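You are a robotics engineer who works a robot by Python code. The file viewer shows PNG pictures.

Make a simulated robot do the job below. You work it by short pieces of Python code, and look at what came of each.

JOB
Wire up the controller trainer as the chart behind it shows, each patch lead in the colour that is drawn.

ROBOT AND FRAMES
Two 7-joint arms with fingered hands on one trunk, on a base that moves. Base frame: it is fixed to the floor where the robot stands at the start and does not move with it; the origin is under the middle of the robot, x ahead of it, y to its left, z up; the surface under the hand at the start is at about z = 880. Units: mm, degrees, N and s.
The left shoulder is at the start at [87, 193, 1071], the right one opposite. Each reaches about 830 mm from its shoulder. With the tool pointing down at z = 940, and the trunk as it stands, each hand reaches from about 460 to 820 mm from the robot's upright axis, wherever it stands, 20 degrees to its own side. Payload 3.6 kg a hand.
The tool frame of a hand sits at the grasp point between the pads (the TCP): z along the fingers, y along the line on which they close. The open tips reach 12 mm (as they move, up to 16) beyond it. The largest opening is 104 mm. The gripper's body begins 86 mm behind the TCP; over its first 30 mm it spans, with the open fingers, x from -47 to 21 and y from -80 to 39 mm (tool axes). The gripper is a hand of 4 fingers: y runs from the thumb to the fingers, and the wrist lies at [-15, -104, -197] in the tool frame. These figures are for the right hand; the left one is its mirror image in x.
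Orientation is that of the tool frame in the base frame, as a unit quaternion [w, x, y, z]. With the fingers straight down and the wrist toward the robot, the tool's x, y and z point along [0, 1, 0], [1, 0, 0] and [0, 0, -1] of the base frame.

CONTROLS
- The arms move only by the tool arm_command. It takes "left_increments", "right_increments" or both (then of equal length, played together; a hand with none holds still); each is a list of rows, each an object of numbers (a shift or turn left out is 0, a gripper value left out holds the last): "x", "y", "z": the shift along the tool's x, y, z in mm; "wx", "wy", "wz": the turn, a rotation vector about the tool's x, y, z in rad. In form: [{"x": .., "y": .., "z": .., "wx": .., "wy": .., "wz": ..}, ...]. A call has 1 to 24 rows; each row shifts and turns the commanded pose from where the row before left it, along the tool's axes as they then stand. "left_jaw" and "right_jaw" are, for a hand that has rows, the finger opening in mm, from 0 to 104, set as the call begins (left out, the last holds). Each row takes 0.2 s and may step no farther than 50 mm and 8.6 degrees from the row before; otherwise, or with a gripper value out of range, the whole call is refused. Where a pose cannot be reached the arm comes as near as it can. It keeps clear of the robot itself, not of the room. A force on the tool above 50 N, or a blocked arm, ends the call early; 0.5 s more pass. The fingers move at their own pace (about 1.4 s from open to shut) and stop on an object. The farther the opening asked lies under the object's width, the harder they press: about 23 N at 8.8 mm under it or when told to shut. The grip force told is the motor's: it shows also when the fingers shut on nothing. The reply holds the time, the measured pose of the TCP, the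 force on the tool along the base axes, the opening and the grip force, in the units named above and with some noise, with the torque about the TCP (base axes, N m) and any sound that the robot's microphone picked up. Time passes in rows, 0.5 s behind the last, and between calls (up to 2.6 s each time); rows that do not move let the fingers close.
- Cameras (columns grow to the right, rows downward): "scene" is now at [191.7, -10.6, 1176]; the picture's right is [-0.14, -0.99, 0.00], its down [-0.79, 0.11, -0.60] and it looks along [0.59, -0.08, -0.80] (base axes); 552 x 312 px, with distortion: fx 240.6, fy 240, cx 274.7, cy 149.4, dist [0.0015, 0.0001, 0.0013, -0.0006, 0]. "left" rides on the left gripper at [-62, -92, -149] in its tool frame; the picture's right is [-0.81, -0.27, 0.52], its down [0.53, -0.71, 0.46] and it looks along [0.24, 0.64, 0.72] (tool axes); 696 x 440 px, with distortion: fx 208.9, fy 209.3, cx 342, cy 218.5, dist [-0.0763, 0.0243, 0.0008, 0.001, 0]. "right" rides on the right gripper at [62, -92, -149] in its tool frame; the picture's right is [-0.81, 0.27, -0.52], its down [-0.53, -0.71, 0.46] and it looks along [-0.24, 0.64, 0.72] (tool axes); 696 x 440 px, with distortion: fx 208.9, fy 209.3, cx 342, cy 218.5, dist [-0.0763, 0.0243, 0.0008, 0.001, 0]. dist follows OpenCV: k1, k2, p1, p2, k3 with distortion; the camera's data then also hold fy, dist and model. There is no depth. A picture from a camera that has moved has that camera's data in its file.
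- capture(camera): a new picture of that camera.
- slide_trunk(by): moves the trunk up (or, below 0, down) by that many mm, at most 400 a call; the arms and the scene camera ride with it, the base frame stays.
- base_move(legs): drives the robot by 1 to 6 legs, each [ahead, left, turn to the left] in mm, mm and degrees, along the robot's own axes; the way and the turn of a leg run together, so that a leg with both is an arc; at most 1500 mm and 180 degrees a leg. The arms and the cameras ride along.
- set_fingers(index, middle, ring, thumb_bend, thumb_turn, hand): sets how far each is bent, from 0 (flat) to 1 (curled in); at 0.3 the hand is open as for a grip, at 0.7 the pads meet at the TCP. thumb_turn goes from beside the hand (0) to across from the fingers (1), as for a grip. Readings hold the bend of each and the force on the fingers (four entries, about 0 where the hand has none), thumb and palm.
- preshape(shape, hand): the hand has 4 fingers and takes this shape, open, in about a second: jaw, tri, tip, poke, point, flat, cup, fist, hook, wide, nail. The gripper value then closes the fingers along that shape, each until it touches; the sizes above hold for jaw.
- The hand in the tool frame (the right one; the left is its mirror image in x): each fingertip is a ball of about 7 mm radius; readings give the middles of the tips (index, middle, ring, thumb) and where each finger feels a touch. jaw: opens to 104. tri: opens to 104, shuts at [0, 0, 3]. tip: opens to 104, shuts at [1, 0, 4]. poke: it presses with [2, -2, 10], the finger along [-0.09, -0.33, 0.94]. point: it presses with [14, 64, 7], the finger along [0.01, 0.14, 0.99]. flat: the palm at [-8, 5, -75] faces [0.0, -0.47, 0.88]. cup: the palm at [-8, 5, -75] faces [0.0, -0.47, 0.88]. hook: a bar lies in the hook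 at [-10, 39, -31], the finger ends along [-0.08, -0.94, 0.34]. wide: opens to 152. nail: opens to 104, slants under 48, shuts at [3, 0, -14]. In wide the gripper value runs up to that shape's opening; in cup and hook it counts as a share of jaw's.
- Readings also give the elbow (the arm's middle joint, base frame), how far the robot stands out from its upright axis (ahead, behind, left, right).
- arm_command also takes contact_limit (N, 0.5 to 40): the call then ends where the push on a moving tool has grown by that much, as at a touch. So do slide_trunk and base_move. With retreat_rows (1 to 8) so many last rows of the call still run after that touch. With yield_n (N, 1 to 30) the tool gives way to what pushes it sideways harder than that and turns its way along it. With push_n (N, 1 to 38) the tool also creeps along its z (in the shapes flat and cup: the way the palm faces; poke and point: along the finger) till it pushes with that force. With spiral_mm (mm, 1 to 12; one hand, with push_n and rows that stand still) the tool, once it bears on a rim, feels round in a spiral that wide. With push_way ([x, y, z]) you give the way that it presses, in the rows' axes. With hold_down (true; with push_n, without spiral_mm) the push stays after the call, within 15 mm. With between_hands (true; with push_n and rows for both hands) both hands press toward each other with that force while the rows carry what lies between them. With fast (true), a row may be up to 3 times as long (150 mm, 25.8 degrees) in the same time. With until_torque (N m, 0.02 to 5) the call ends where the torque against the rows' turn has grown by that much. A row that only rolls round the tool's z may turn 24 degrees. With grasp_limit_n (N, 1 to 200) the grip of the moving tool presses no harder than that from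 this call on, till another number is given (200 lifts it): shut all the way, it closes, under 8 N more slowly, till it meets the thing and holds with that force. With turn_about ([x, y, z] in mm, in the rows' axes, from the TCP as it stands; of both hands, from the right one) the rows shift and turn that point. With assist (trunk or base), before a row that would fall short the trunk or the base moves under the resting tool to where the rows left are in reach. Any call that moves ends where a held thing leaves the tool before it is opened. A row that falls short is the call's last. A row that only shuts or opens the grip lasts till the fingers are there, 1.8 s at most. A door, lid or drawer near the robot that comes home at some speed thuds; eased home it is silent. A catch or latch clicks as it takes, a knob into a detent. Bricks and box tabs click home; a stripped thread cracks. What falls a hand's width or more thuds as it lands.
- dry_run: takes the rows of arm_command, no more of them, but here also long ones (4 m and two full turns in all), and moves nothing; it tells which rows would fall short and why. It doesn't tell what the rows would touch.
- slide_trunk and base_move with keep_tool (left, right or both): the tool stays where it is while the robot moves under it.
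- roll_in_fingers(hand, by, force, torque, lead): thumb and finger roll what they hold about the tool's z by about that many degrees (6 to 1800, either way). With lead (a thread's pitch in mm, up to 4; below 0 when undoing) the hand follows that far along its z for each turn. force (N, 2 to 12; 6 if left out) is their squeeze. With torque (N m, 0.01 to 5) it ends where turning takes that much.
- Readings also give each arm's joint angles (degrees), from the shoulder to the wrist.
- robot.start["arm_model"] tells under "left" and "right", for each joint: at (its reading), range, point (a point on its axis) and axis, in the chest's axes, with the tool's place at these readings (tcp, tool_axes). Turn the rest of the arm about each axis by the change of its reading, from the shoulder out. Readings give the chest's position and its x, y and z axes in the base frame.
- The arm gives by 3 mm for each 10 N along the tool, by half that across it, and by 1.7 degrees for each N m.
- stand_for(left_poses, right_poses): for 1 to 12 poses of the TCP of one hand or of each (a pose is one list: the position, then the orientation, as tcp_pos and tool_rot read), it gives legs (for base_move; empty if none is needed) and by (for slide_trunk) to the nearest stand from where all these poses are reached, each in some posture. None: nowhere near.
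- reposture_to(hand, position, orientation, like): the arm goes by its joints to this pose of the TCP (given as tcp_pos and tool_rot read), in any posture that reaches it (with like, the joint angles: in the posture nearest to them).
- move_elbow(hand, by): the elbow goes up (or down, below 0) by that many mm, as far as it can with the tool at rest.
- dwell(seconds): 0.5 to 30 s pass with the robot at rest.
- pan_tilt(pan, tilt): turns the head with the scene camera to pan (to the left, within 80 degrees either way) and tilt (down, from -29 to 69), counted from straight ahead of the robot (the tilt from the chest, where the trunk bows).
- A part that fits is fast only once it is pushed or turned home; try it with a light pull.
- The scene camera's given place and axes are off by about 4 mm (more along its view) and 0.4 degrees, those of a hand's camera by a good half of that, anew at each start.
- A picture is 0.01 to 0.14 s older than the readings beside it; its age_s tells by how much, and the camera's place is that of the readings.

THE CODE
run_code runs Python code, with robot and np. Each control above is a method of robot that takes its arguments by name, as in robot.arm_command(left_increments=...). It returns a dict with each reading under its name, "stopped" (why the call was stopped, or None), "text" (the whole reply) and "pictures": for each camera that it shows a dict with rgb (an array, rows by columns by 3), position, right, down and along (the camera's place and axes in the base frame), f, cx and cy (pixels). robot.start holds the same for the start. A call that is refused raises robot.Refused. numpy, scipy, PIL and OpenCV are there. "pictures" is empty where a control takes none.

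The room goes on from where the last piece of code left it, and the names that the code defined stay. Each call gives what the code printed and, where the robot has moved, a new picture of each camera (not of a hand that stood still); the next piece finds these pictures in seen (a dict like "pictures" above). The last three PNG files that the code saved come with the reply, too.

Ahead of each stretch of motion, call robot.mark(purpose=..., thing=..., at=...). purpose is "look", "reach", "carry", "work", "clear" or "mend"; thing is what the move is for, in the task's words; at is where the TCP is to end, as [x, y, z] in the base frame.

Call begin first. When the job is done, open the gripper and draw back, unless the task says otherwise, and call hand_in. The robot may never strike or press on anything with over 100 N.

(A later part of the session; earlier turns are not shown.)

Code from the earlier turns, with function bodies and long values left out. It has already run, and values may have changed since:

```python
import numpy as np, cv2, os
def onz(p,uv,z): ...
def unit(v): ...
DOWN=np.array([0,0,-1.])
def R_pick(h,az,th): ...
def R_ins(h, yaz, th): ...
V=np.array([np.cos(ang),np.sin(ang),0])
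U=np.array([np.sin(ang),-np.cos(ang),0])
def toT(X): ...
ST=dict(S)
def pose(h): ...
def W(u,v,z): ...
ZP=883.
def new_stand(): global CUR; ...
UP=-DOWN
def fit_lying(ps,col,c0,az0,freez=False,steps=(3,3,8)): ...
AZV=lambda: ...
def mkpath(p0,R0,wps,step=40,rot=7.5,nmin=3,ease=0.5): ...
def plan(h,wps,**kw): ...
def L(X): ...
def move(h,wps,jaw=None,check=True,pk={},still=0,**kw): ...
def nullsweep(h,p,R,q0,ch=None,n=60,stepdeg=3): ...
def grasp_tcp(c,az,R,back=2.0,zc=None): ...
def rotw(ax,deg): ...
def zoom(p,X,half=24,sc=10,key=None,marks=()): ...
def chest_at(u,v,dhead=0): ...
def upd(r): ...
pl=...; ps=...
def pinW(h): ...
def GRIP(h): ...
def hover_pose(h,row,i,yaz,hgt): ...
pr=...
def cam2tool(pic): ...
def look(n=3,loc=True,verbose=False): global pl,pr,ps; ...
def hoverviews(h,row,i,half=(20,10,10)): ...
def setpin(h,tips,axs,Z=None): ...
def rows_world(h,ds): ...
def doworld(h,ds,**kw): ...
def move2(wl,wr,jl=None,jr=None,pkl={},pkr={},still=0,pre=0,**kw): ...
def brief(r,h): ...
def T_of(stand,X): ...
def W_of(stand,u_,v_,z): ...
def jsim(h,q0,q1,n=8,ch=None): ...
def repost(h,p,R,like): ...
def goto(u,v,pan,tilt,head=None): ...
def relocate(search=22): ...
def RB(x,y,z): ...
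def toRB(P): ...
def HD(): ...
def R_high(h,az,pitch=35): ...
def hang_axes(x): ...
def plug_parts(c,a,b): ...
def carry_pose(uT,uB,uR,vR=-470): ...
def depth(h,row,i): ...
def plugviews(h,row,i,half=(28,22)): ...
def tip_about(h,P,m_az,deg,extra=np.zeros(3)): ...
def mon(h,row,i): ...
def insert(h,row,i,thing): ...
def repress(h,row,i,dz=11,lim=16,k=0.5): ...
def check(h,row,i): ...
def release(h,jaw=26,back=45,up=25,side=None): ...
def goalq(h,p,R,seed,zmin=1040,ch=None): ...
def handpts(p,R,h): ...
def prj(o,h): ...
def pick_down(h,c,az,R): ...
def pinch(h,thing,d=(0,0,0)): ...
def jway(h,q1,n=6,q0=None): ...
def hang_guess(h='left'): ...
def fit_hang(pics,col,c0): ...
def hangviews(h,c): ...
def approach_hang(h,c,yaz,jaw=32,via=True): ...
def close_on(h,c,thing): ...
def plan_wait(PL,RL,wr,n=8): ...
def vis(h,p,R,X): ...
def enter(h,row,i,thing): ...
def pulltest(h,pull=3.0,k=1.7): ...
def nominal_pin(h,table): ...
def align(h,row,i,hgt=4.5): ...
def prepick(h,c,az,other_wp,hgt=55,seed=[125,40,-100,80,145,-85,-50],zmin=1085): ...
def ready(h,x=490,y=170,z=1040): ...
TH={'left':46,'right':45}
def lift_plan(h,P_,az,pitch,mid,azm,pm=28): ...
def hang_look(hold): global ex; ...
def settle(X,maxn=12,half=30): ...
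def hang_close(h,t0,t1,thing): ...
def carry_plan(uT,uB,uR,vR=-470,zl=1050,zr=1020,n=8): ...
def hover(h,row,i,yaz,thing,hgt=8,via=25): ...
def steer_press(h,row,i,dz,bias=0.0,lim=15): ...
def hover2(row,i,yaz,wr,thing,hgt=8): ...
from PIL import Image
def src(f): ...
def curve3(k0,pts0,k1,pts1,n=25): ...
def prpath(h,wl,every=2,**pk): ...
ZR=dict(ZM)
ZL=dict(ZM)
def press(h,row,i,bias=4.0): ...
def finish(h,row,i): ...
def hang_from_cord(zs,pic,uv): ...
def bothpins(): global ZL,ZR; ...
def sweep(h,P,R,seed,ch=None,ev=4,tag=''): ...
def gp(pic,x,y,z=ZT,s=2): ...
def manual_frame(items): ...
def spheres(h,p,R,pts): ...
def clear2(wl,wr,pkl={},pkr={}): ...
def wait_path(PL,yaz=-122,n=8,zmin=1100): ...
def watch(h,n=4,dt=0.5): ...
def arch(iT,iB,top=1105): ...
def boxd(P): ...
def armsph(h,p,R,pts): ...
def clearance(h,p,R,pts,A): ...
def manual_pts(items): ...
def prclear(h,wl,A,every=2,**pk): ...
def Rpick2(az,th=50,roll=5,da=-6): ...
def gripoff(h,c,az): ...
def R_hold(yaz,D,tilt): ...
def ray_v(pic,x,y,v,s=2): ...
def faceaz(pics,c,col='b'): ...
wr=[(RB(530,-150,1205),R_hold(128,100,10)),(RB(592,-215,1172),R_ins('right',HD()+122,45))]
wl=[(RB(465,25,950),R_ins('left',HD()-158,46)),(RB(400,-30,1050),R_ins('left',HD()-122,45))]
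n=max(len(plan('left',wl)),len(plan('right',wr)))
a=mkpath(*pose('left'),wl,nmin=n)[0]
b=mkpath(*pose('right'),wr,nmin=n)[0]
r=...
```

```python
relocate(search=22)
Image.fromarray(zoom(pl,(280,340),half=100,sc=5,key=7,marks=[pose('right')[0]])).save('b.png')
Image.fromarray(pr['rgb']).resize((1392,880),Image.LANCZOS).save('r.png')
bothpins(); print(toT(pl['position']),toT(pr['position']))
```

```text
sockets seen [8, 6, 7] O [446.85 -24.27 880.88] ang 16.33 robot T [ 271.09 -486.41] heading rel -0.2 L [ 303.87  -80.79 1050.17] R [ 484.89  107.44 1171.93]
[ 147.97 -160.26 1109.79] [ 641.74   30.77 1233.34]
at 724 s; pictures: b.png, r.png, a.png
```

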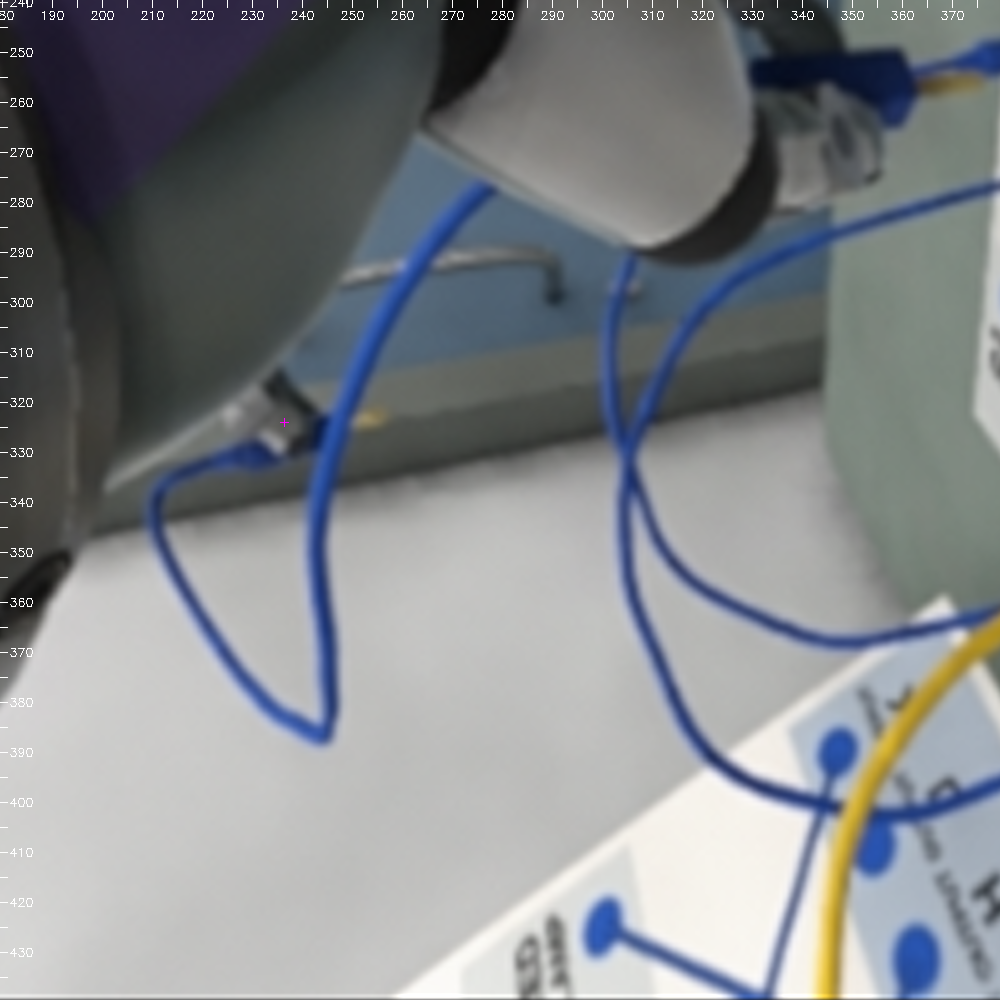

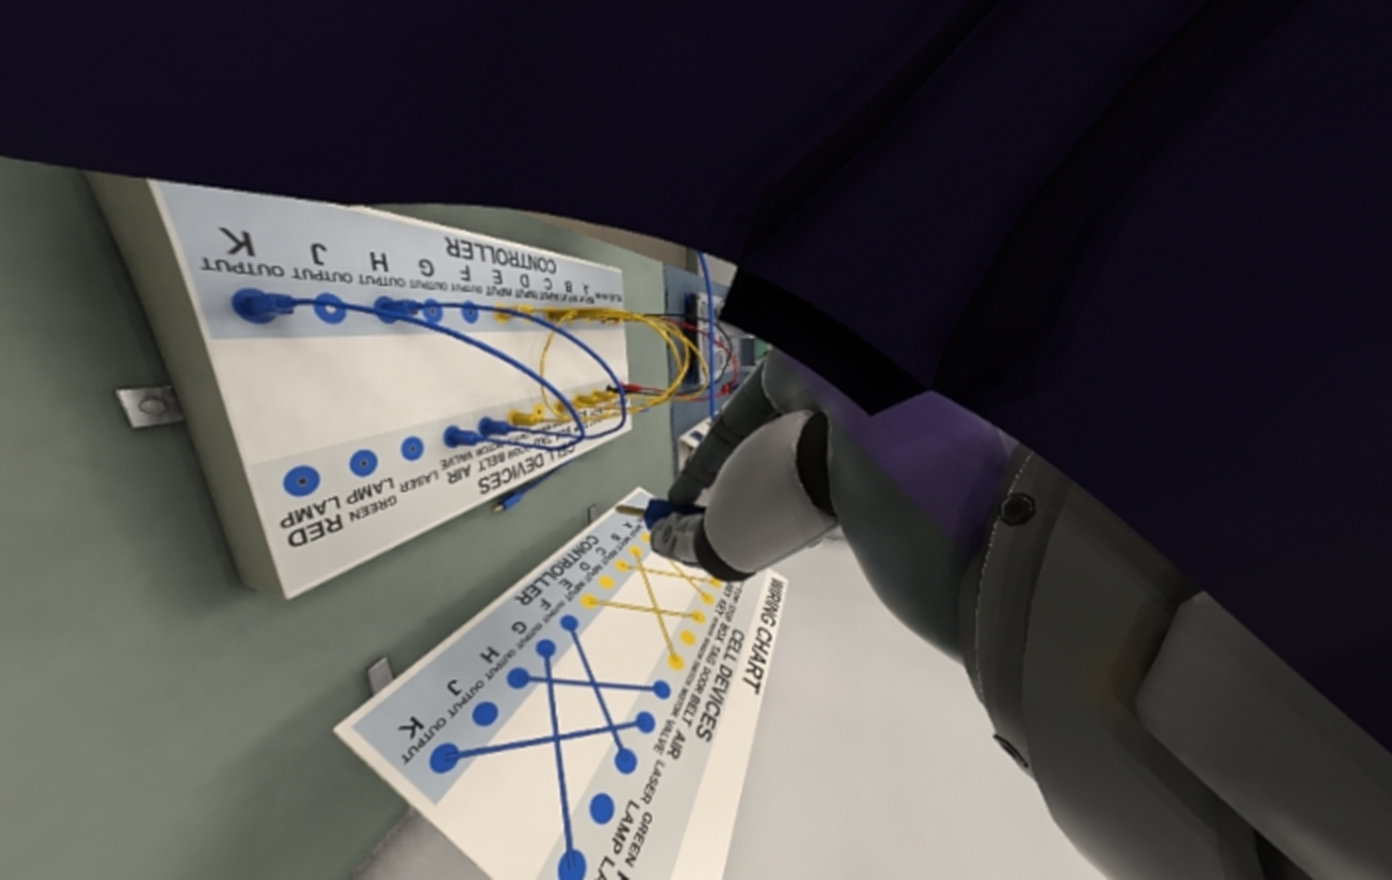

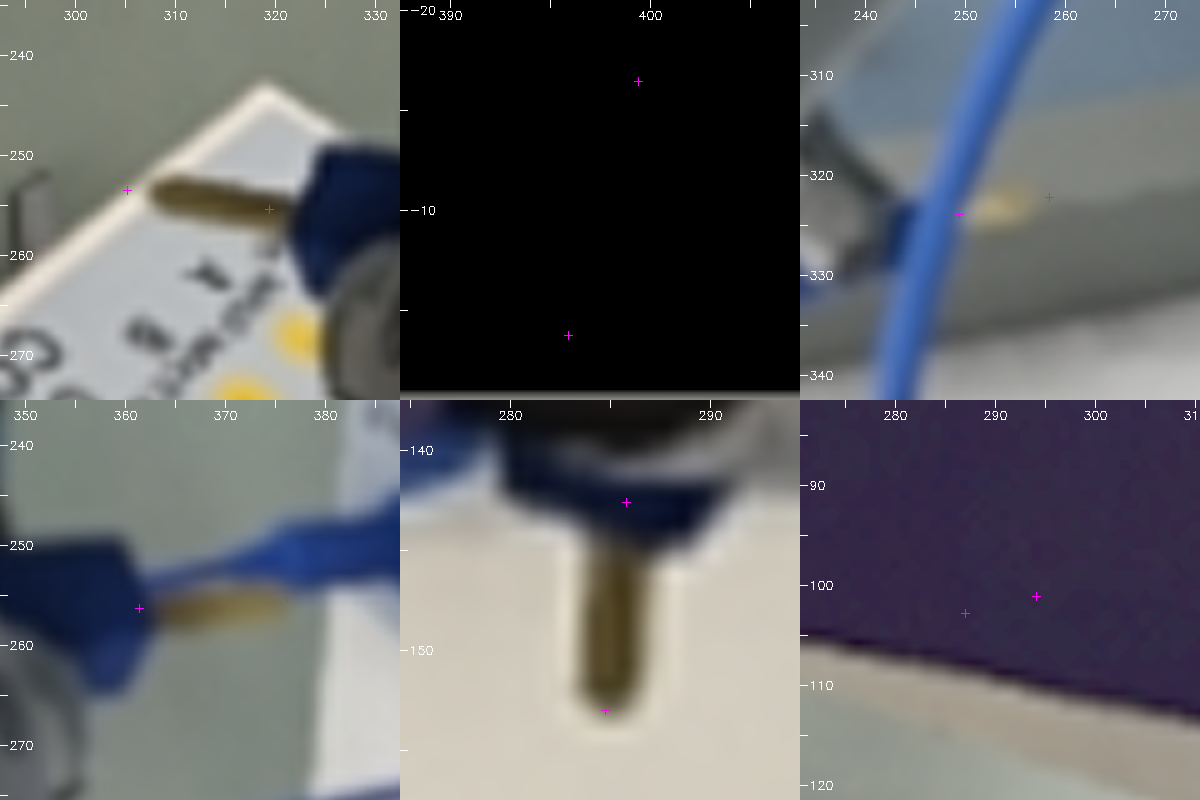

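```python
setpin('left',[(290,203),(608,320),None],[(155,217),(617,150),None],Z=ZL)
setpin('right',[(148,190),None,(1035,205)],[(285,213),None,(970,214)],Z=ZR)
hp,hR=hover_pose('right',1,9,125,8); AA=np.vstack([arch(7,9,1080),arch(8,11,1076)])
wr=[(W(490,135,1060),hR),(hp+[0,0,40]+60*U+10*V,hR),(hp+[0,0,14]+8*U,hR),(hp,hR)]
prclear('right',wr,AA,every=1,step=28)
print(robot.dry_run(right_increments=plan('right',wr,step=28))['text'][:200])
```

```text
left tip T [ 306.12  -80.05 1014.2 ] [array([ 0.1, -0.1]), array([ 0. , -0.5])] axis uv [-0.6  1.2] plane res [0.0, -0.0] tool (array([-24.16,   1.54,  26.71]), array([-0.7 , -0.02,  0.71])) dir from grip [-0.7  -0.01  0.71]
right tip T [ 481.03  110.05 1137.4 ] [array([0.1, 0. ]), array([ 0.3, -0.2])] axis uv [-4.4  0.1] plane res [0.1, -0.3] tool (array([21.33,  1.74, 27.5 ]), array([0.67, 0.06, 0.74])) dir from grip [0.65 0.02 0.76]
[ 133   41  -44   60  116 -101 -100] e 0 tcp [ 485.  107. 1172.] elb [ 654. -156. 1122.] wr [ 642.   54. 1322.] arch 111 box 231
[ 131   41  -45   60  116 -101 -101] e 0 tcp [ 487.  114. 1158.] elb [ 654. -154. 1116.] wr [ 643.   61. 1309.] arch 98 box 226
[ 128   41  -45   60  115 -100 -105] e 0 tcp [ 489.  124. 1129.] elb [ 655. -153. 1103.] wr [ 643.   73. 1283.] arch 76 box 215
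[ 125   42  -46   60  114  -99 -108] e 0 tcp [ 490.  131. 1101.] elb [ 657. -153. 1090.] wr [ 642.   82. 1258.] arch 57 box 206
[ 122   42  -46   62  114  -98 -110] e 0 tcp [ 490.  134. 1072.] elb [ 660. -154. 1076.] wr [ 639.   88. 1233.] arch 42 box 197
[ 118   44  -46   65  113  -96 -111] e 0 tcp [ 488.  135. 1044.] elb [ 666. -159. 1059.] wr [ 636.   89. 1205.] arch 33 box 168
[ 114   45  -46   70  113  -92 -112] e 0 tcp [ 481.  133. 1013.] elb [ 672. -165. 1040.] wr [ 629.   88. 1174.] arch 33 box 137
[ 109   46  -46   74  113  -88 -112] e 0 tcp [470. 130. 984.] elb [ 676. -171. 1024.] wr [ 618.   85. 1146.] arch 35 box 109
[ 106   46  -47   78  112  -85 -111] e 0 tcp [456. 127. 962.] elb [ 677. -175. 1012.] wr [ 604.   82. 1124.] arch 28 box 87
[ 104   46  -48   82  111  -81 -108] e 0 tcp [430. 122. 950.] elb [ 674. -174. 1003.] wr [ 578.   76. 1112.] arch 18 box 75
[ 103   45  -49   85  109  -77 -106] e 0 tcp [404. 117. 937.] elb [ 669. -172.  994.] wr [ 552.   72. 1098.] arch 21 box 61
[ 101   44  -49   86  108  -76 -106] e 0 tcp [397. 118. 924.] elb [ 667. -172.  988.] wr [ 545.   72. 1085.] arch 16 box 48
every row is in reach
right fingertips at the last pose, as now bent (base frame): [[664.0, -364.0, 918.0], [650.0, -398.0, 971.0], [655.0, -392.0, 988.0], [680.0, -378.0, 920.0]]
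at 724 s; pictures: scene
```

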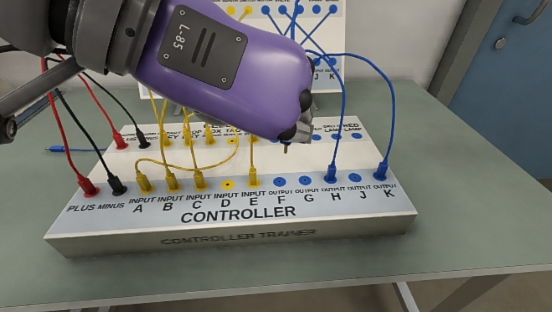

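```python
robot.mark(purpose="carry", thing="blue plug to LASER", at=L(hp))
r=move('right',wr,pk=dict(step=28),still=2)
look(); hoverviews('right',1,9,half=(20,10,20)); print(ST['right_finger forces'],ST['left_finger forces'])
```

```text
right t 726.8 stop: None | T [395.3 119.6 922.4] F [0.4, -0.4, -0.1] w 8.5 ff 8.8 q [ 101   43  -49   86  107  -76 -105] elbowT [ 665. -171.  988.]
   err [ 1.45  2.52 -1.21] deg 0.36
pin tip - socket (u,v,z) [-2.24  1.36  7.86] axis [ 0.1 -0. ]
[8.8, 0.0, 0.1, 0.1, 8.8, 0.1] [19.7, 0.0, 0.0, 0.0, 19.7, 0.0]
at 727 s; pictures: scene, right, a.png
```

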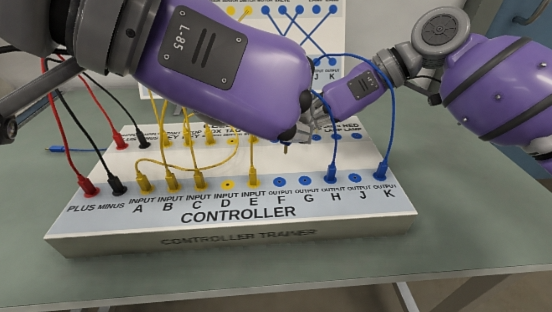

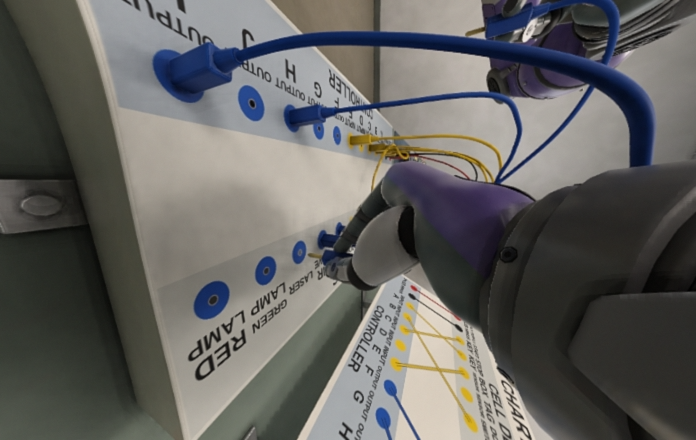

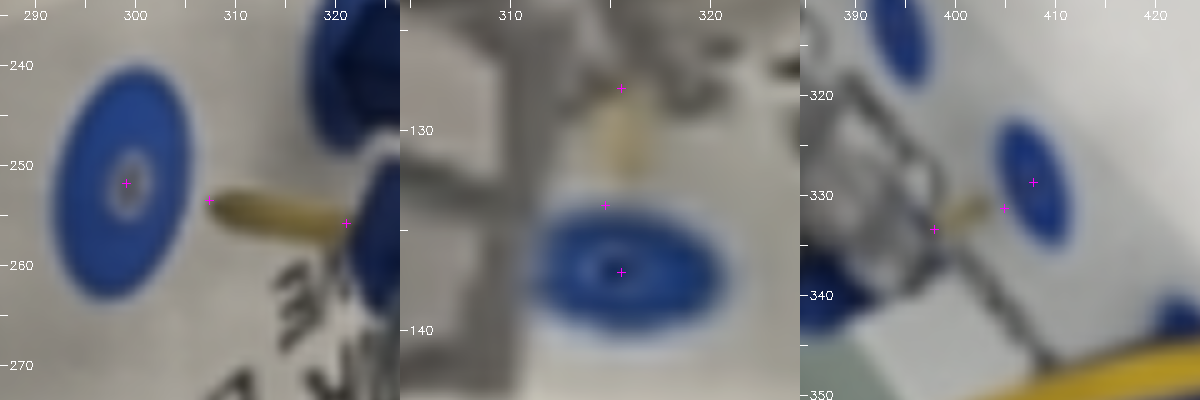

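```python
setpin('right',[(208,204),(623,191),(995,202)],[(345,229),(626,100),(942,228)])
```

```text
right tip T [395.37 121.06 889.79] [array([0., 0.]), array([-0. ,  0.4]), array([-0.1, -0. ])] axis uv [ 4.5 -2.9] plane res [0.1, 0.4, -2.0] tool (array([21.54,  0.53, 25.99]), array([0.73, 0.02, 0.68])) dir from grip [0.67 0.03 0.74]
at 727 s; pictures: none, as the robot has not moved
```

```python
insert('right',1,9,'blue plug into LASER')
```

```text
correct 0.6310604580054883 -1.0617273842029362 -8.905926771486065 tilt [ 4.55 -2.86]
right t 727.6 stop: None | T [400.  114.2 918. ] F [0.1, 0.0, -0.3] w 8.5 ff 9.3 q [  96   46  -46   89  109  -72 -110] elbowT [ 676. -185.  977.]
   err [-1.4  -2.15  0.16] deg 0.30
then -1.7869841931422774 1.0131903104775033 -4.659975105146373
t 730.1 stop  | moved uvz [ -0.55   2.04 -12.7 ] F uvz [-0.85 -0.06  2.3 ] Tq [0.02, 0.03, 0.02] w 8.6 ff 21.6 20.5
pin tip - socket (u,v,z) [ 0.07  0.54 -7.63] axis [0.1 0.2]
   F(e,y,z) [0.4 0.7 2.3] M(e,y) [0.01 0.03] idx [1.6 9.4 2.6] thumb [  1.5 -10.1   3.1] grip [ 2.1 -2.3 22.7]
t 732.2 stop  | moved uvz [-0.21 -1.08 -9.4 ] F uvz [-2.76 -1.59 11.3 ] Tq [0.11, 0.06, 0.02] w 8.1 ff 24.3 19.9
EXTRA ['heard: snap']
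   F(e,y,z) [ 0.2  3.2 11.3] M(e,y) [0.04 0.02] idx [1.6 9.4 2.6] thumb [  0.  -11.    2.7] grip [ 3.9 -2.1 13.1]
t 733.3 stop  | moved uvz [0.57 1.6  1.5 ] F uvz [-3.32  0.04 -1.1 ] Tq [0.04, 0.02, 0.0] w 8.0 ff 22.4 19.8
t 734.0 stop  | moved uvz [-0.11  0.34  0.5 ] F uvz [-1.57 -1.1  -3.1 ] Tq [0.05, -0.01, 0.06] w 8.0 ff 22.3 19.6
depth 15.733364707455053
HOLDS
at 734 s; pictures: scene, right, a.png
```

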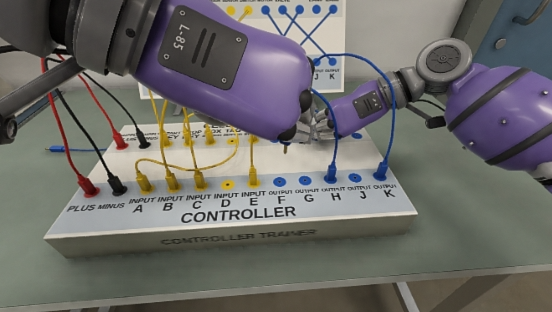

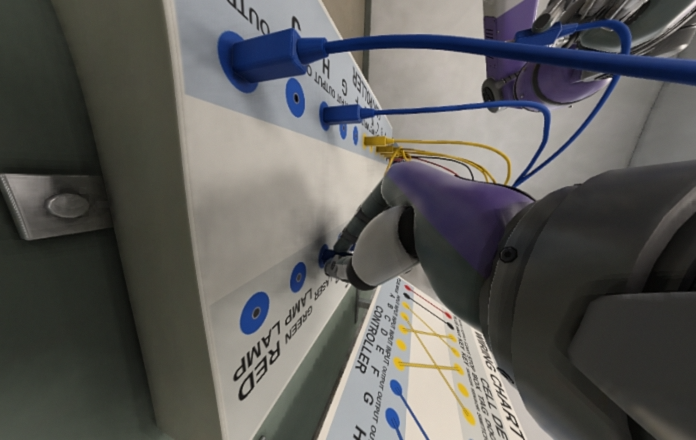

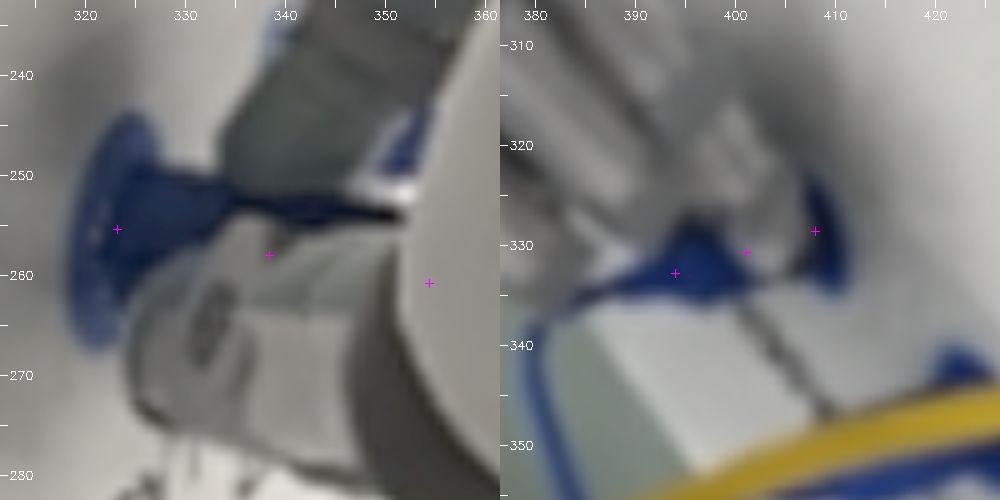

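```python
p,R=pose('right'); e=unit(np.r_[R[:2,2],0])
robot.mark(purpose="clear", thing="blue plug in LASER", at=L(p-22*e+[0,0,30]+55*U))
release('right',back=22,up=30,side=55*U)
look()
wr=[(W(500,150,985),R_ins('right',AZV()+128,46))]
hp,hR=hover_pose('left',0,7,-97,8); clear2([(hp+[0,0,45]-22*V,hR),(hp,hR)],wr,pkl=dict(step=25))
prclear('left',[(hp+[0,0,45]-22*V,hR),(hp,hR)],np.vstack([AA,arch(4,6,1080),arch(2,4,1080)]),every=2,step=25)
r=hover2(0,7,-97,wr,'blue plug to OUTPUT F')
print(ST['left_finger forces'],ST['left_fingertips'])
```

```text
right t 735.9 stop: None | T [469.3  99.2 929.2] F [-0.3, 0.5, 0.2] w 28.9 ff 0.0 q [  94   54  -42   88  117  -77 -116] elbowT [ 708. -216.  983.]
clearance (137, 2, 2) [173, 167, 158, 148, 139, 137, 144, 149]
[149  48 -90 132 104 -38 -45] e 0 tcp [ 304.  -72. 1041.] elb [-132. -190. 1163.] wr [ 150. -135. 1191.] arch 68 box 169
[151  45 -99 134  76 -36 -16] e 0 tcp [ 305.  -42. 1001.] elb [-118. -179. 1168.] wr [ 167. -135. 1150.] arch 38 box 127
[ 144   41 -101  134   55  -42    3] e 0 tcp [306. -17. 959.] elb [-102. -157. 1144.] wr [ 184. -130. 1108.] arch 22 box 85
[ 138   40 -103  131   48  -40    3] e 0 tcp [306.  -1. 925.] elb [-100. -149. 1121.] wr [ 183. -114. 1074.] arch 6 box 52
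[152.  47. -95. 133.  90. -36. -29.] e 0.1 0.0 elbow [-126. -188. 1171.] wrist [ 159. -137. 1173.]
[ 139.   40. -104.  131.   48.  -39.    4.] e 0.0 0.0 elbow [-100. -149. 1123.] wrist [ 183. -114. 1074.]
left t 737.8 stop: None | T [304.9  -4.5 924.1] F [0.2, -0.9, -0.9] w 9.6 ff 20.4 q [ 136   41 -101  132   48  -42    2] elbowT [-102. -148. 1111.]
   err [-3.41 -0.25 -0.73]
right t 737.8 stop: None | T [500.3 148.  983. ] F [-0.2, -0.9, 0.4] w 29.0 ff 0.0 q [ 110   43  -44   60  115  -94 -123] elbowT [ 667. -160. 1023.]
   err [-1.8  -0.79 -2.  ]
pin tip - socket (u,v,z) [-0.76 -2.26  8.46] axis [-0.  0.]
[20.4, 0.1, 0.0, 0.1, 20.6, 0.1] [[-0.8, 11.8, 3.4], [9.0, -1.5, -58.5], [25.1, -4.2, -65.1], [-0.6, -9.2, 2.3]]
at 738 s; pictures: scene, right, left, a.png
```

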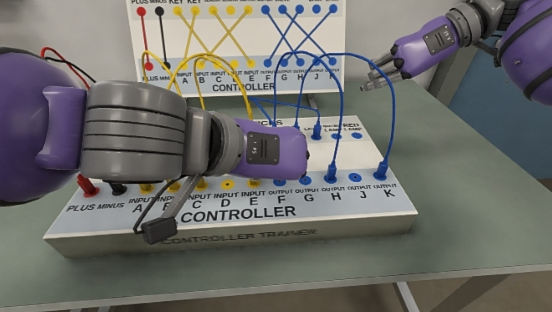

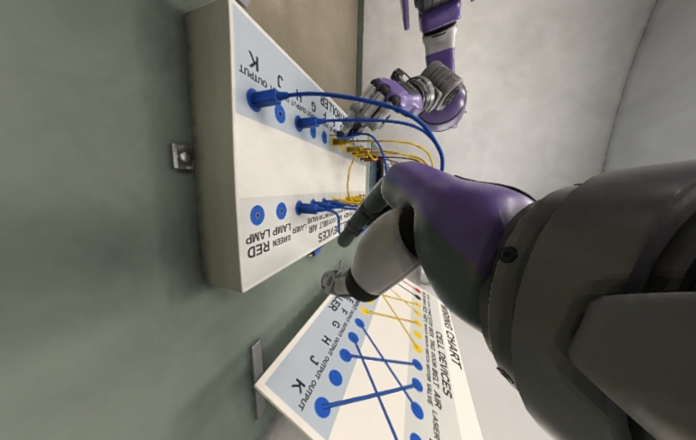

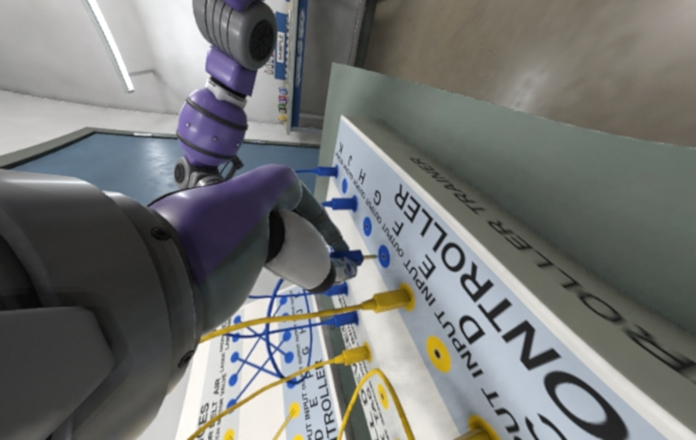

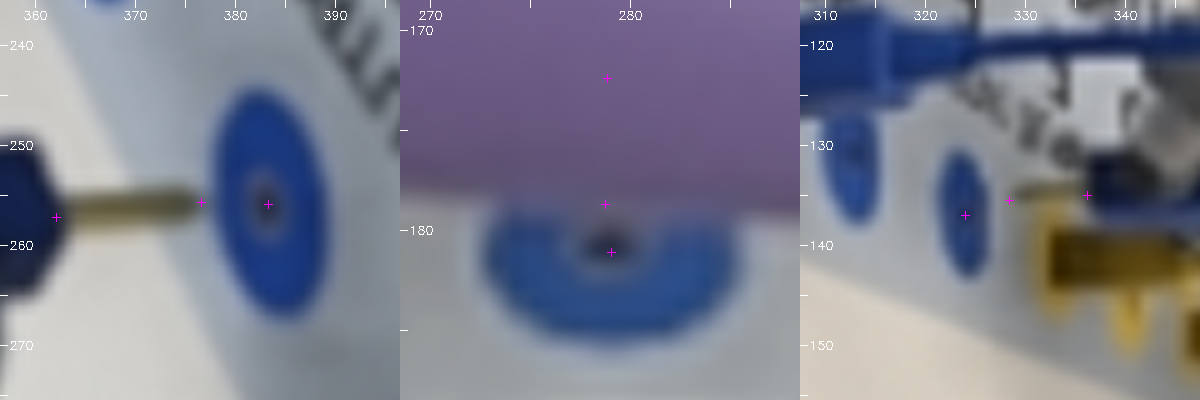

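```python
setpin('left',[(204,203),None,(1011,193)],[(70,212),None,(1085,189)])
t,a=pinW('left')
if np.degrees(np.arccos(a@DOWN))<7: insert('left',0,7,'blue plug into OUTPUT F')
```

```text
left tip T [306.36  -3.27 889.71] [array([ 0., -0.]), array([0.2, 0.3])] axis uv [-3.1 -1.2] plane res [0.3, 0.4] tool (array([-24.68,   0.8 ,  25.66]), array([-0.72, -0.07,  0.69])) dir from grip [-0.72 -0.02  0.69]
correct 1.6403269765256079 3.2735666155430048 -8.830059103417625 tilt [-3.11 -1.18]
left t 738.9 stop: None | T [304.2  -2.  919.3] F [0.5, 0.2, -0.4] w 9.6 ff 20.5 q [ 132   43 -100  133   43  -40    4] elbowT [-110. -152. 1092.]
   err [-1.18  0.1  -0.52] deg 0.35
then 0.7002495769338173 0.6212042011055278 -3.7112086742043857
t 740.5 stop stopped in row 5 (left hand): the force on the tool changed by as much | moved uvz [ 1.65  1.71 -4.7 ] F uvz [-0.69 -0.94  0.  ] Tq [0.01, 0.0, -0.01] w 9.6 ff 19.5 19.8
pin tip - socket (u,v,z) [ 0.27  1.63 -1.11] axis [-0.2 -0.1]
   F(e,y,z) [-1.1 -0.6  0. ] M(e,y) [-0.01  0.04] idx [-0.6 10.7  2.8] thumb [-0.8 -9.2  2.9] grip [-1.9  2.3 31.9]
NOT IN
at 740 s; pictures: scene, left, a.png
```

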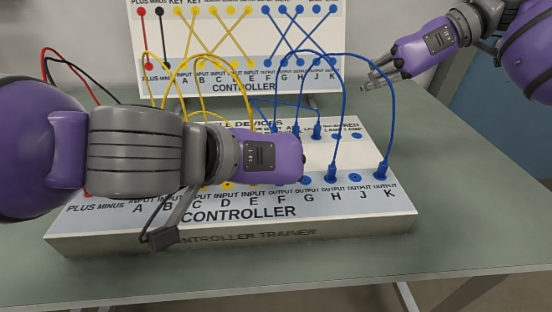

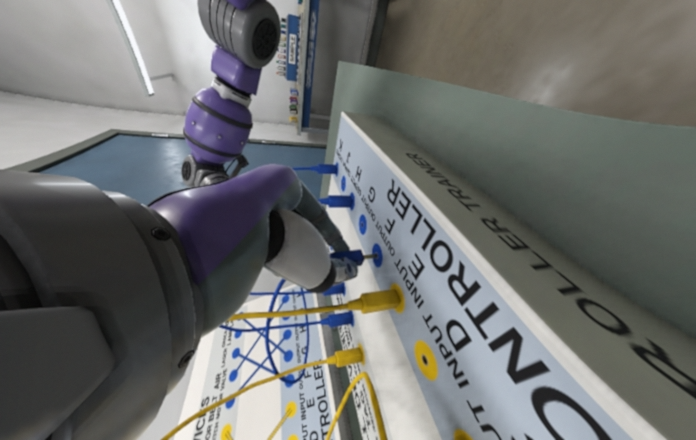

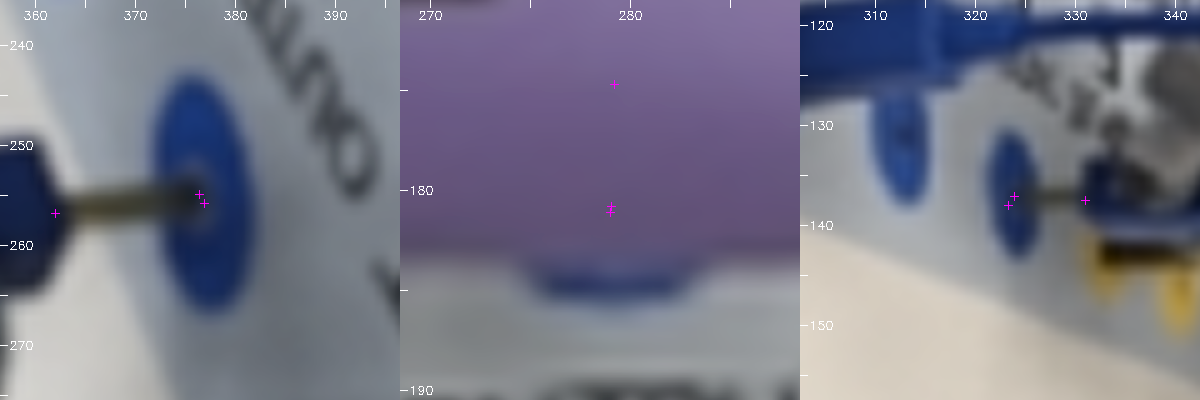

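```python
r=doworld('left',[-1.0*V+[0,0,-1.0],[0,0,-2],[0,0,-2],[0,0,-1.5],[0,0,0]],contact_limit=8); mon('left',0,7); print(depth('left',0,7))
if depth('left',0,7)>4.5: finish('left',0,7)
else: look(); hoverviews('left',0,7,half=(20,10,10))
```

```text
t 741.7 stop  | moved uvz [ 0.15 -2.34 -4.6 ] F uvz [-0.96  0.28  3.1 ] Tq [0.03, -0.03, 0.01] w 10.5 ff 21.3 21.5
   F(e,y,z) [ 0.1 -1.   3.1] M(e,y) [-0.    0.03] idx [-2.4 11.   2.4] thumb [ 0.1 -9.1  2. ] grip [-1.4  0.1 27.8]
5.315935326524595
t 743.8 stop  | moved uvz [ -1.85   0.44 -13.3 ] F uvz [ 2.43 -0.61 15.8 ] Tq [-0.06, 0.0, 0.01] w 10.5 ff 23.8 21.0
EXTRA ['heard: snap']
   F(e,y,z) [-0.1  2.5 15.8] M(e,y) [ 0.05 -0.03] idx [-0.8 12.   2.9] thumb [ 1.1 -7.8  2.1] grip [-1.6  0.2 16.1]
t 745.2 stop  | moved uvz [-0.37  0.52  2.9 ] F uvz [ 4.79 -0.36 -1.6 ] Tq [0.02, 0.01, 0.0] w 10.5 ff 23.3 18.1
depth 15.192439710710005
HOLDS
at 745 s; pictures: scene, left, a.png
```

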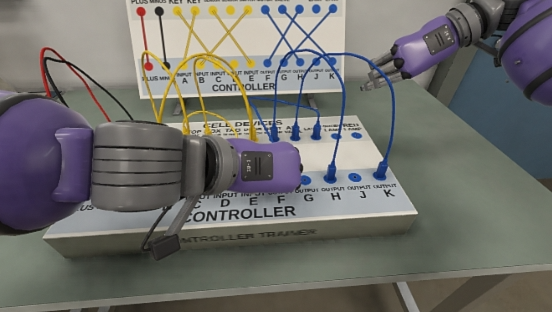

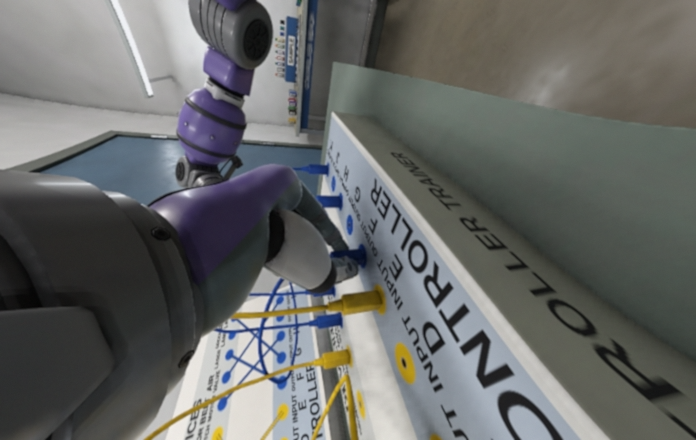

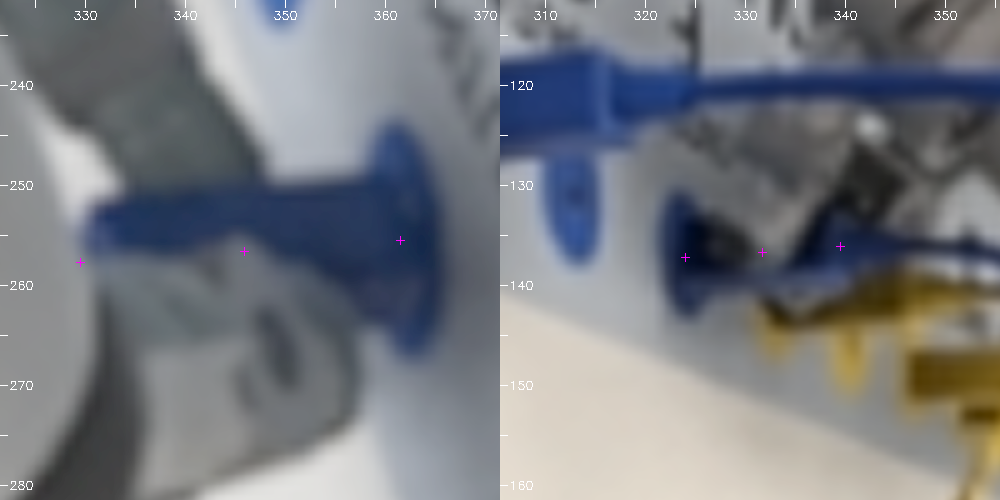

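```python
p,R=pose('left')
for b,u_ in ((62,45),(55,40),(45,35),(38,30)):
    t=robot.dry_run(left_increments=plan('left',[(p-b*unit(np.r_[R[:2,2],0])+[0,0,u_],R)],step=25))['text']
    if 'every row' in t: break
robot.mark(purpose="clear", thing="blue plug in OUTPUT F", at=L(p-b*V+[0,0,u_]))
release('left',jaw=32,back=b,up=u_)
look(4)
Image.fromarray(ps['rgb']).resize((1104,624),Image.LANCZOS).save('s.png')
cb,ab=fit_lying([ps],'b',onz(ps,[(55,151)],825.8)[0],AZV()+92) if False else (W(-215,190,825.8),AZV()+92)
A0=arch(0,0,1088); A0=np.vstack([A0,A0-U*(A0[:,2:3]-ZP)/207*25])
for uR in (-320,-380,-430):
  for vR in (-455,):
    for th,da in ((45,0),(50,-8),(50,-14)):
        Rp=R_pick('right',ab+da,th); tg=grasp_tcp(cb,ab+da,Rp); res=[]
        for q,pts in nullsweep('right',tg,Rp,[100,45,-60,90,70,-60,70],chest_at(uR,vR),n=10,stepdeg=5):
            if 930<pts[3][2]<1060: res.append((int(pts[3][2]),)+tuple(int(x) for x in clearance('right',tg,Rp,pts,A0)))
        print(uR,vR,th,da,res[::2],np.round(q))
```

```text
left t 748.4 stop: None | T [293.6 -54.3 940.8] F [0.3, -0.7, -0.2] w 32.6 ff 0.0 q [134  47 -95 144  44 -47   8] elbowT [-127. -164. 1100.]
-320 -455 45 0 [(930, -62, -5), (962, -65, 6), (993, -69, 18), (1022, -68, 27), (1049, -64, 27)] [ 131.   46. -121.   87.  128.  -11.   24.]
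-320 -455 50 -8 [(935, -48, 2), (969, -53, 17), (1002, -57, 30), (1034, -58, 42)] [ 139.   44. -129.   94.   57.  -12.  102.]
-320 -455 50 -14 [(934, -36, 1), (968, -42, 17), (1001, -46, 29), (1033, -49, 41)] [ 139.   44. -128.   98.   40.  -19.  122.]
-380 -455 45 0 [(938, -52, -2), (967, -56, 8), (994, -60, 19), (1018, -62, 27), (1041, -64, 27)] [ 129.   53. -118.   83.  144.  -18.    3.]
-380 -455 50 -8 [(945, -33, 8), (976, -38, 20), (1006, -42, 31), (1034, -44, 42)] [ 141.   50. -132.   92.   96.   -9.   60.]
-380 -455 50 -14 [(945, -22, 8), (977, -26, 21), (1006, -30, 32), (1034, -33, 42)] [ 140.   52. -129.   96.   57.  -14.  101.]
-430 -455 45 0 [(943, -39, 0), (969, -43, 9), (994, -47, 19), (1016, -49, 27), (1036, -51, 27), (1055, -52, 27)] [ 128.   56. -117.   78.  153.  -25.   -9.]
-430 -455 50 -8 [(938, -17, 4), (968, -23, 19), (995, -26, 28), (1020, -29, 38), (1045, -31, 47)] [ 137.   57. -125.   88.  121.  -14.   28.]
-430 -455 50 -14 [(938, -6, 6), (969, -11, 21), (997, -15, 30), (1023, -17, 40), (1048, -19, 49)] [ 142.   56. -133.   93.   87.  -10.   68.]
at 748 s; pictures: scene, left, s.png
```

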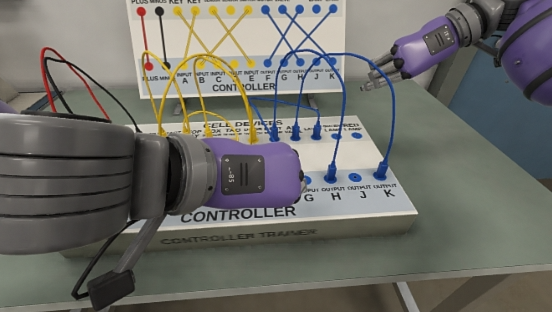

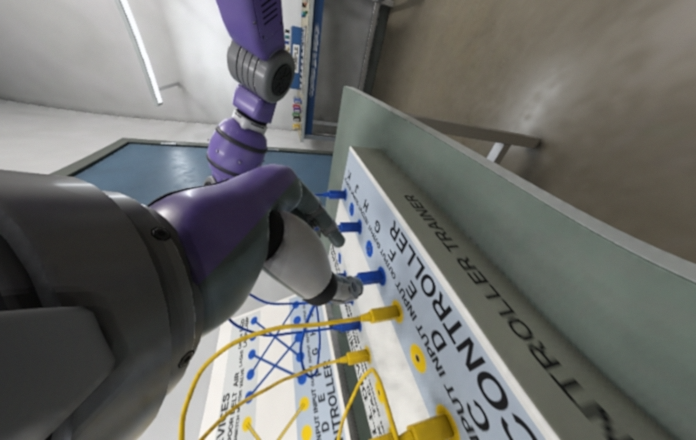

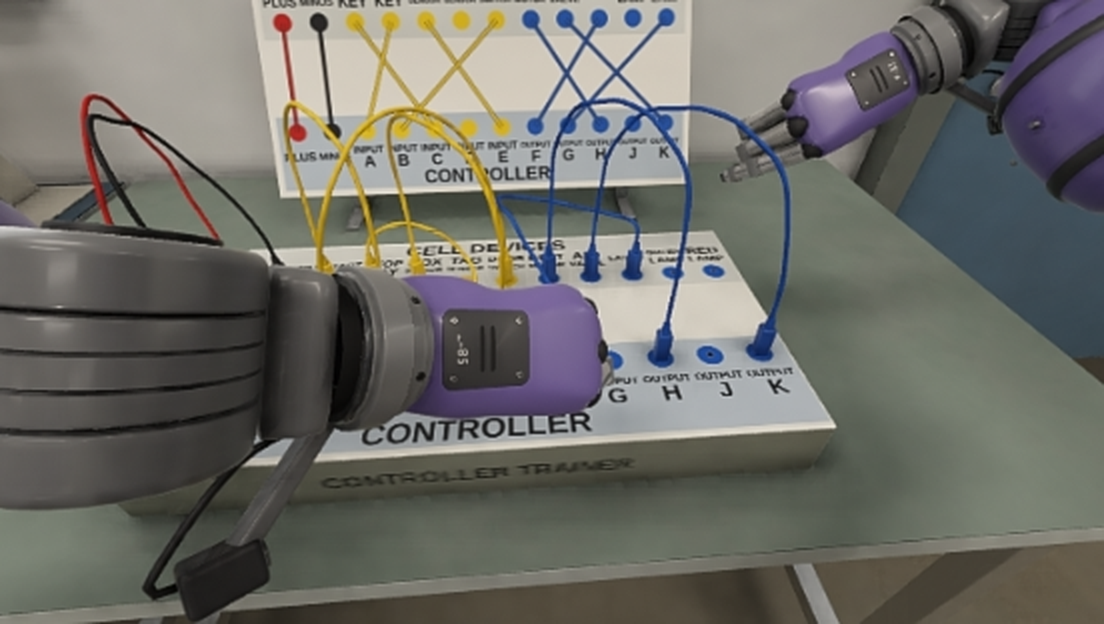

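```python
for uR,vR,dh in ((-430,-455,0),(-500,-455,0),(-560,-455,0),(-500,-455,10)):
    for th,da in ((52,-10),(58,-6),(58,-12)):
        Rp=R_pick('right',ab+da,th); tg=grasp_tcp(cb,ab+da,Rp); res=[]
        for q,pts in nullsweep('right',tg,Rp,[100,45,-60,90,100,-50,30],chest_at(uR,vR,dh),n=10,stepdeg=5):
            if 930<pts[3][2]<1060:
                res.append((int(pts[3][2]),)+tuple(int(x) for x in clearance('right',tg,Rp,pts,A0)))
                if pts[3][2]<1000: qq=q
        print(uR,vR,dh,th,da,res[::3],np.round(qq))
```

```text
-430 -455 0 52 -10 [(940, -12, 8), (985, -20, 29), (1024, -24, 43)] [100.  60. -72.  90.  81. -36.  48.]
-430 -455 0 58 -6 [(945, -13, 18), (991, -20, 41), (1031, -25, 55)] [ 99.  57. -66.  89.  79. -44.  43.]
-430 -455 0 58 -12 [(932, 0, 13), (979, -9, 36), (1022, -14, 53)] [ 99.  58. -69.  93.  69. -43.  56.]
-500 -455 0 52 -10 [(932, 10, 19), (974, 3, 33), (1010, -1, 44), (1041, -3, 55)] [ 97.  63. -67.  82.  97. -38.  28.]
-500 -455 0 58 -6 [(937, 11, 29), (979, 3, 44), (1016, -1, 56), (1049, -5, 68)] [ 96.  61. -61.  81.  91. -45.  26.]
-500 -455 0 58 -12 [(940, 20, 32), (983, 12, 48), (1020, 7, 60), (1054, 3, 72)] [ 96.  63. -64.  86.  83. -43.  39.]
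-560 -455 0 52 -10 [(938, 28, 38), (976, 22, 45), (1008, 18, 53), (1036, 16, 60)] [ 95.  64. -63.  72. 108. -43.  12.]
-560 -455 0 58 -6 [(931, 34, 49), (969, 25, 54), (1003, 20, 63), (1033, 16, 72)] [ 94.  62. -57.  71. 100. -49.  11.]
-560 -455 0 58 -12 [(931, 42, 52), (973, 34, 58), (1008, 29, 67), (1038, 24, 76)] [ 94.  64. -59.  77.  94. -45.  23.]
-500 -455 10 52 -10 [(938, 9, 21), (988, 2, 37), (1016, -1, 47), (1034, -2, 53), (1048, -4, 58)] [ 65.  76. -35.  88.  97. -38.  28.]
-500 -455 10 58 -6 [(934, 12, 27), (983, 2, 46), (1014, 0, 56), (1035, -3, 63), (1051, -5, 69)] [ 70.  74. -36.  87.  92. -44.  25.]
-500 -455 10 58 -12 [(944, 19, 33), (994, 11, 52), (1021, 8, 61), (1039, 5, 67), (1054, 3, 72)] [ 64.  75. -31.  92.  83. -43.  38.]
at 748 s; pictures: none, as the robot has not moved
```

```python
Rpk=R_pick('right',HD()+83,56)
ns=nullsweep('right',RB(575,-270,1135),Rpk,[120,55,-60,85,100,-60,20])
for q,pts in ns[::4]: print(np.round(q),toRB(pts[3]).round())
qg=goalq('right',RB(575,-270,1135),Rpk,[120,55,-60,85,100,-60,20],zmin=1130)
o=jsim('right',ST['right_joint angles'],qg,n=8); prj(o,'right')
wr=[(t[1],t[2]) for t in o[1:]]
AA=np.vstack([arch(7,9,1080),arch(8,11,1076)]); prclear('right',wr,AA,every=2,rot=8.2)
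wl=[(RB(425,50,985),R_ins('left',HD()-118,44)),(RB(405,140,1000),R_ins('left',HD()-135,46))]
prclear('left',wl,np.vstack([arch(7,9,1080),arch(4,6,1080),arch(6,3,1080),arch(2,4,1080),arch(1,1,1085)]),every=2)
```

```text
[ 168.   65. -106.   89.  111.  -65.   44.] [ 209. -465. 1167.]
[155.  66. -88.  89. 105. -71.  46.] [ 223. -467. 1143.]
[141.  64. -70.  89.  99. -77.  47.] [ 238. -464. 1120.]
[129.  61. -52.  89.  92. -84.  48.] [ 256. -457. 1096.]
[119.  56. -35.  89.  84. -92.  48.] [ 280. -442. 1070.]
[ 112.   47.  -19.   89.   74. -102.   46.] [ 308. -416. 1044.]
[ 109.   37.   -5.   89.   62. -113.   41.] [ 338. -379. 1026.]
[ 110.   43.  -44.   60.  115.  -94. -123.] tcp [501. 148. 983.] kn [ 475.  100. 1026.] cam [ 666.   85. 1043.] elb [ 666. -162. 1025.] wr [ 664.  108. 1132.]
[ 115.   46.  -48.   64.  114.  -92. -102.] tcp [ 516.  140. 1002.] kn [ 478.  110. 1051.] cam [ 659.   54. 1084.] elb [ 677. -168. 1045.] wr [ 661.   94. 1166.]
[120.  49. -52.  67. 112. -89. -81.] tcp [ 527.  130. 1022.] kn [ 483.  120. 1074.] cam [ 644.   26. 1123.] elb [ 686. -176. 1063.] wr [ 658.   79. 1196.]
[124.  52. -57.  71. 110. -87. -59.] tcp [ 535.  118. 1042.] kn [ 493.  130. 1095.] cam [ 623.    4. 1158.] elb [ 696. -187. 1080.] wr [ 655.   62. 1222.]
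[129.  54. -61.  74. 109. -84. -38.] tcp [ 540.  107. 1061.] kn [ 507.  138. 1113.] cam [ 601.  -11. 1191.] elb [ 705. -199. 1094.] wr [ 653.   44. 1243.]
[134.  57. -66.  78. 107. -81. -17.] tcp [ 542.   98. 1080.] kn [ 524.  143. 1130.] cam [ 581.  -17. 1220.] elb [ 714. -212. 1107.] wr [ 651.   25. 1261.]
[138.  60. -70.  82. 105. -79.   4.] tcp [ 542.   92. 1099.] kn [ 545.  144. 1144.] cam [ 567.  -17. 1247.] elb [ 722. -227. 1118.] wr [ 651.    6. 1274.]
[143.  63. -74.  85. 104. -76.  25.] tcp [ 542.   89. 1117.] kn [ 566.  140. 1156.] cam [ 560.  -13. 1271.] elb [ 730. -242. 1126.] wr [ 651.  -13. 1284.]
[148.  65. -79.  89. 102. -74.  47.] tcp [ 544.   88. 1135.] kn [ 587.  132. 1164.] cam [ 564.   -8. 1293.] elb [ 738. -258. 1132.] wr [ 652.  -32. 1290.]
[ 110   43  -44   60  115  -95 -123] e 0 tcp [501. 149. 985.] elb [ 665. -160. 1026.] wr [ 664.  109. 1133.] arch 68 box 110
[ 113   45  -45   63  114  -93 -109] e 0 tcp [511. 143. 996.] elb [ 672. -165. 1036.] wr [ 663.   99. 1154.] arch 65 box 125
[116  47 -47  66 111 -91 -91] e 0 tcp [ 522.  135. 1012.] elb [ 680. -171. 1049.] wr [ 660.   86. 1181.] arch 66 box 145
[119  49 -49  69 109 -90 -73] e 0 tcp [ 530.  126. 1029.] elb [ 687. -177. 1061.] wr [ 657.   73. 1205.] arch 72 box 163
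[122  51 -51  72 106 -89 -54] e 0 tcp [ 536.  116. 1045.] elb [ 694. -184. 1072.] wr [ 655.   58. 1226.] arch 81 box 180
[124  53 -52  75 104 -88 -36] e 0 tcp [ 540.  107. 1062.] elb [ 700. -191. 1081.] wr [ 653.   43. 1244.] arch 93 box 196
[126  54 -53  78 101 -86 -18] e 0 tcp [ 542.   99. 1078.] elb [ 707. -200. 1088.] wr [ 652.   27. 1258.] arch 106 box 211
[128  56 -54  81  99 -85  -1] e 0 tcp [ 542.   94. 1093.] elb [ 714. -209. 1093.] wr [ 652.   11. 1270.] arch 118 box 225
[129  58 -55  84  97 -84  17] e 0 tcp [ 542.   90. 1109.] elb [ 720. -218. 1097.] wr [ 652.   -5. 1279.] arch 121 box 239
[130  60 -55  87  95 -83  35] e 0 tcp [ 543.   88. 1124.] elb [ 726. -228. 1099.] wr [ 652.  -20. 1286.] arch 127 box 251
[131  62 -55  89  93 -82  48] e 0 tcp [ 544.   88. 1135.] elb [ 731. -235. 1100.] wr [ 652.  -32. 1290.] arch 132 box 259
[136  46 -97 141  47 -44   5] e 8 tcp [292. -53. 942.] elb [-124. -167. 1107.] wr [ 164. -158. 1085.] arch 60 box 68
[ 150   57 -105  139   79  -30  -29] e 0 tcp [259. -56. 969.] elb [-164. -219. 1140.] wr [ 115. -143. 1116.] arch 52 box 97
[148  70 -99 132 128 -43 -87] e 0 tcp [197. -66. 992.] elb [-201. -273. 1114.] wr [  39. -114. 1142.] arch 49 box 120
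[ 144   79  -94  124  144  -61 -113] e 0 tcp [ 133.  -81. 1000.] elb [-219. -315. 1092.] wr [ -34.  -99. 1148.] arch 61 box 129
at 748 s; pictures: none, as the robot has not moved
```

```python
print(ray_v(ps,92,97,60),ray_v(ps,105,117,60),ray_v(ps,598,100,60))
qg=goalq('right',RB(570,-270,1150),Rpk,[120,55,-60,85,100,-60,20],zmin=1130)
wr=[(t[1],t[2]) for t in jsim('right',ST['right_joint angles'],qg,n=8)[1:]]
robot.mark(purpose="reach", thing="last blue lead", at=L(W(-215,190,900)))
r=move2(wl,wr,jr=32,pkr=dict(rot=8.2))
if r is not None and not r['stopped']:
    x,y,hd=ST['robot x, y, heading']; P0=np.array([x,y,0.]); d=rotw(UP,-hd)@(W(-548,-460,0)-P0); print(d)
    r=upd(robot.base_move(legs=[[float(d[0]),float(d[1]),0.]])); new_stand(); print(r['stopped'],r['time'])
    r=upd(robot.pan_tilt(pan=-28,tilt=34))
```

```text
[  13.   60. 1089.] [  14.   60. 1076.] [ 339.   60. 1079.]
left t 752.9 stop: None | T [133.7 -82.9 998.4] F [0.5, -0.1, 0.7] w 32.3 ff 0.0 q [ 137   79  -89  125  142  -61 -112] elbowT [-224. -315. 1092.]
   err [-1.79 -1.42 -1.6 ]
right t 752.9 stop: None | T [ 543.6   81.3 1149.8] F [-0.1, -0.3, -0.1] w 32.7 ff 0.0 q [130  62 -52  89  93 -84  48] elbowT [ 729. -237. 1107.]
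   err [-1.2  -0.48 -0.24]
[ 23.02 819.31   0.  ]
None 760.4
at 762 s; pictures: scene, right, left
```

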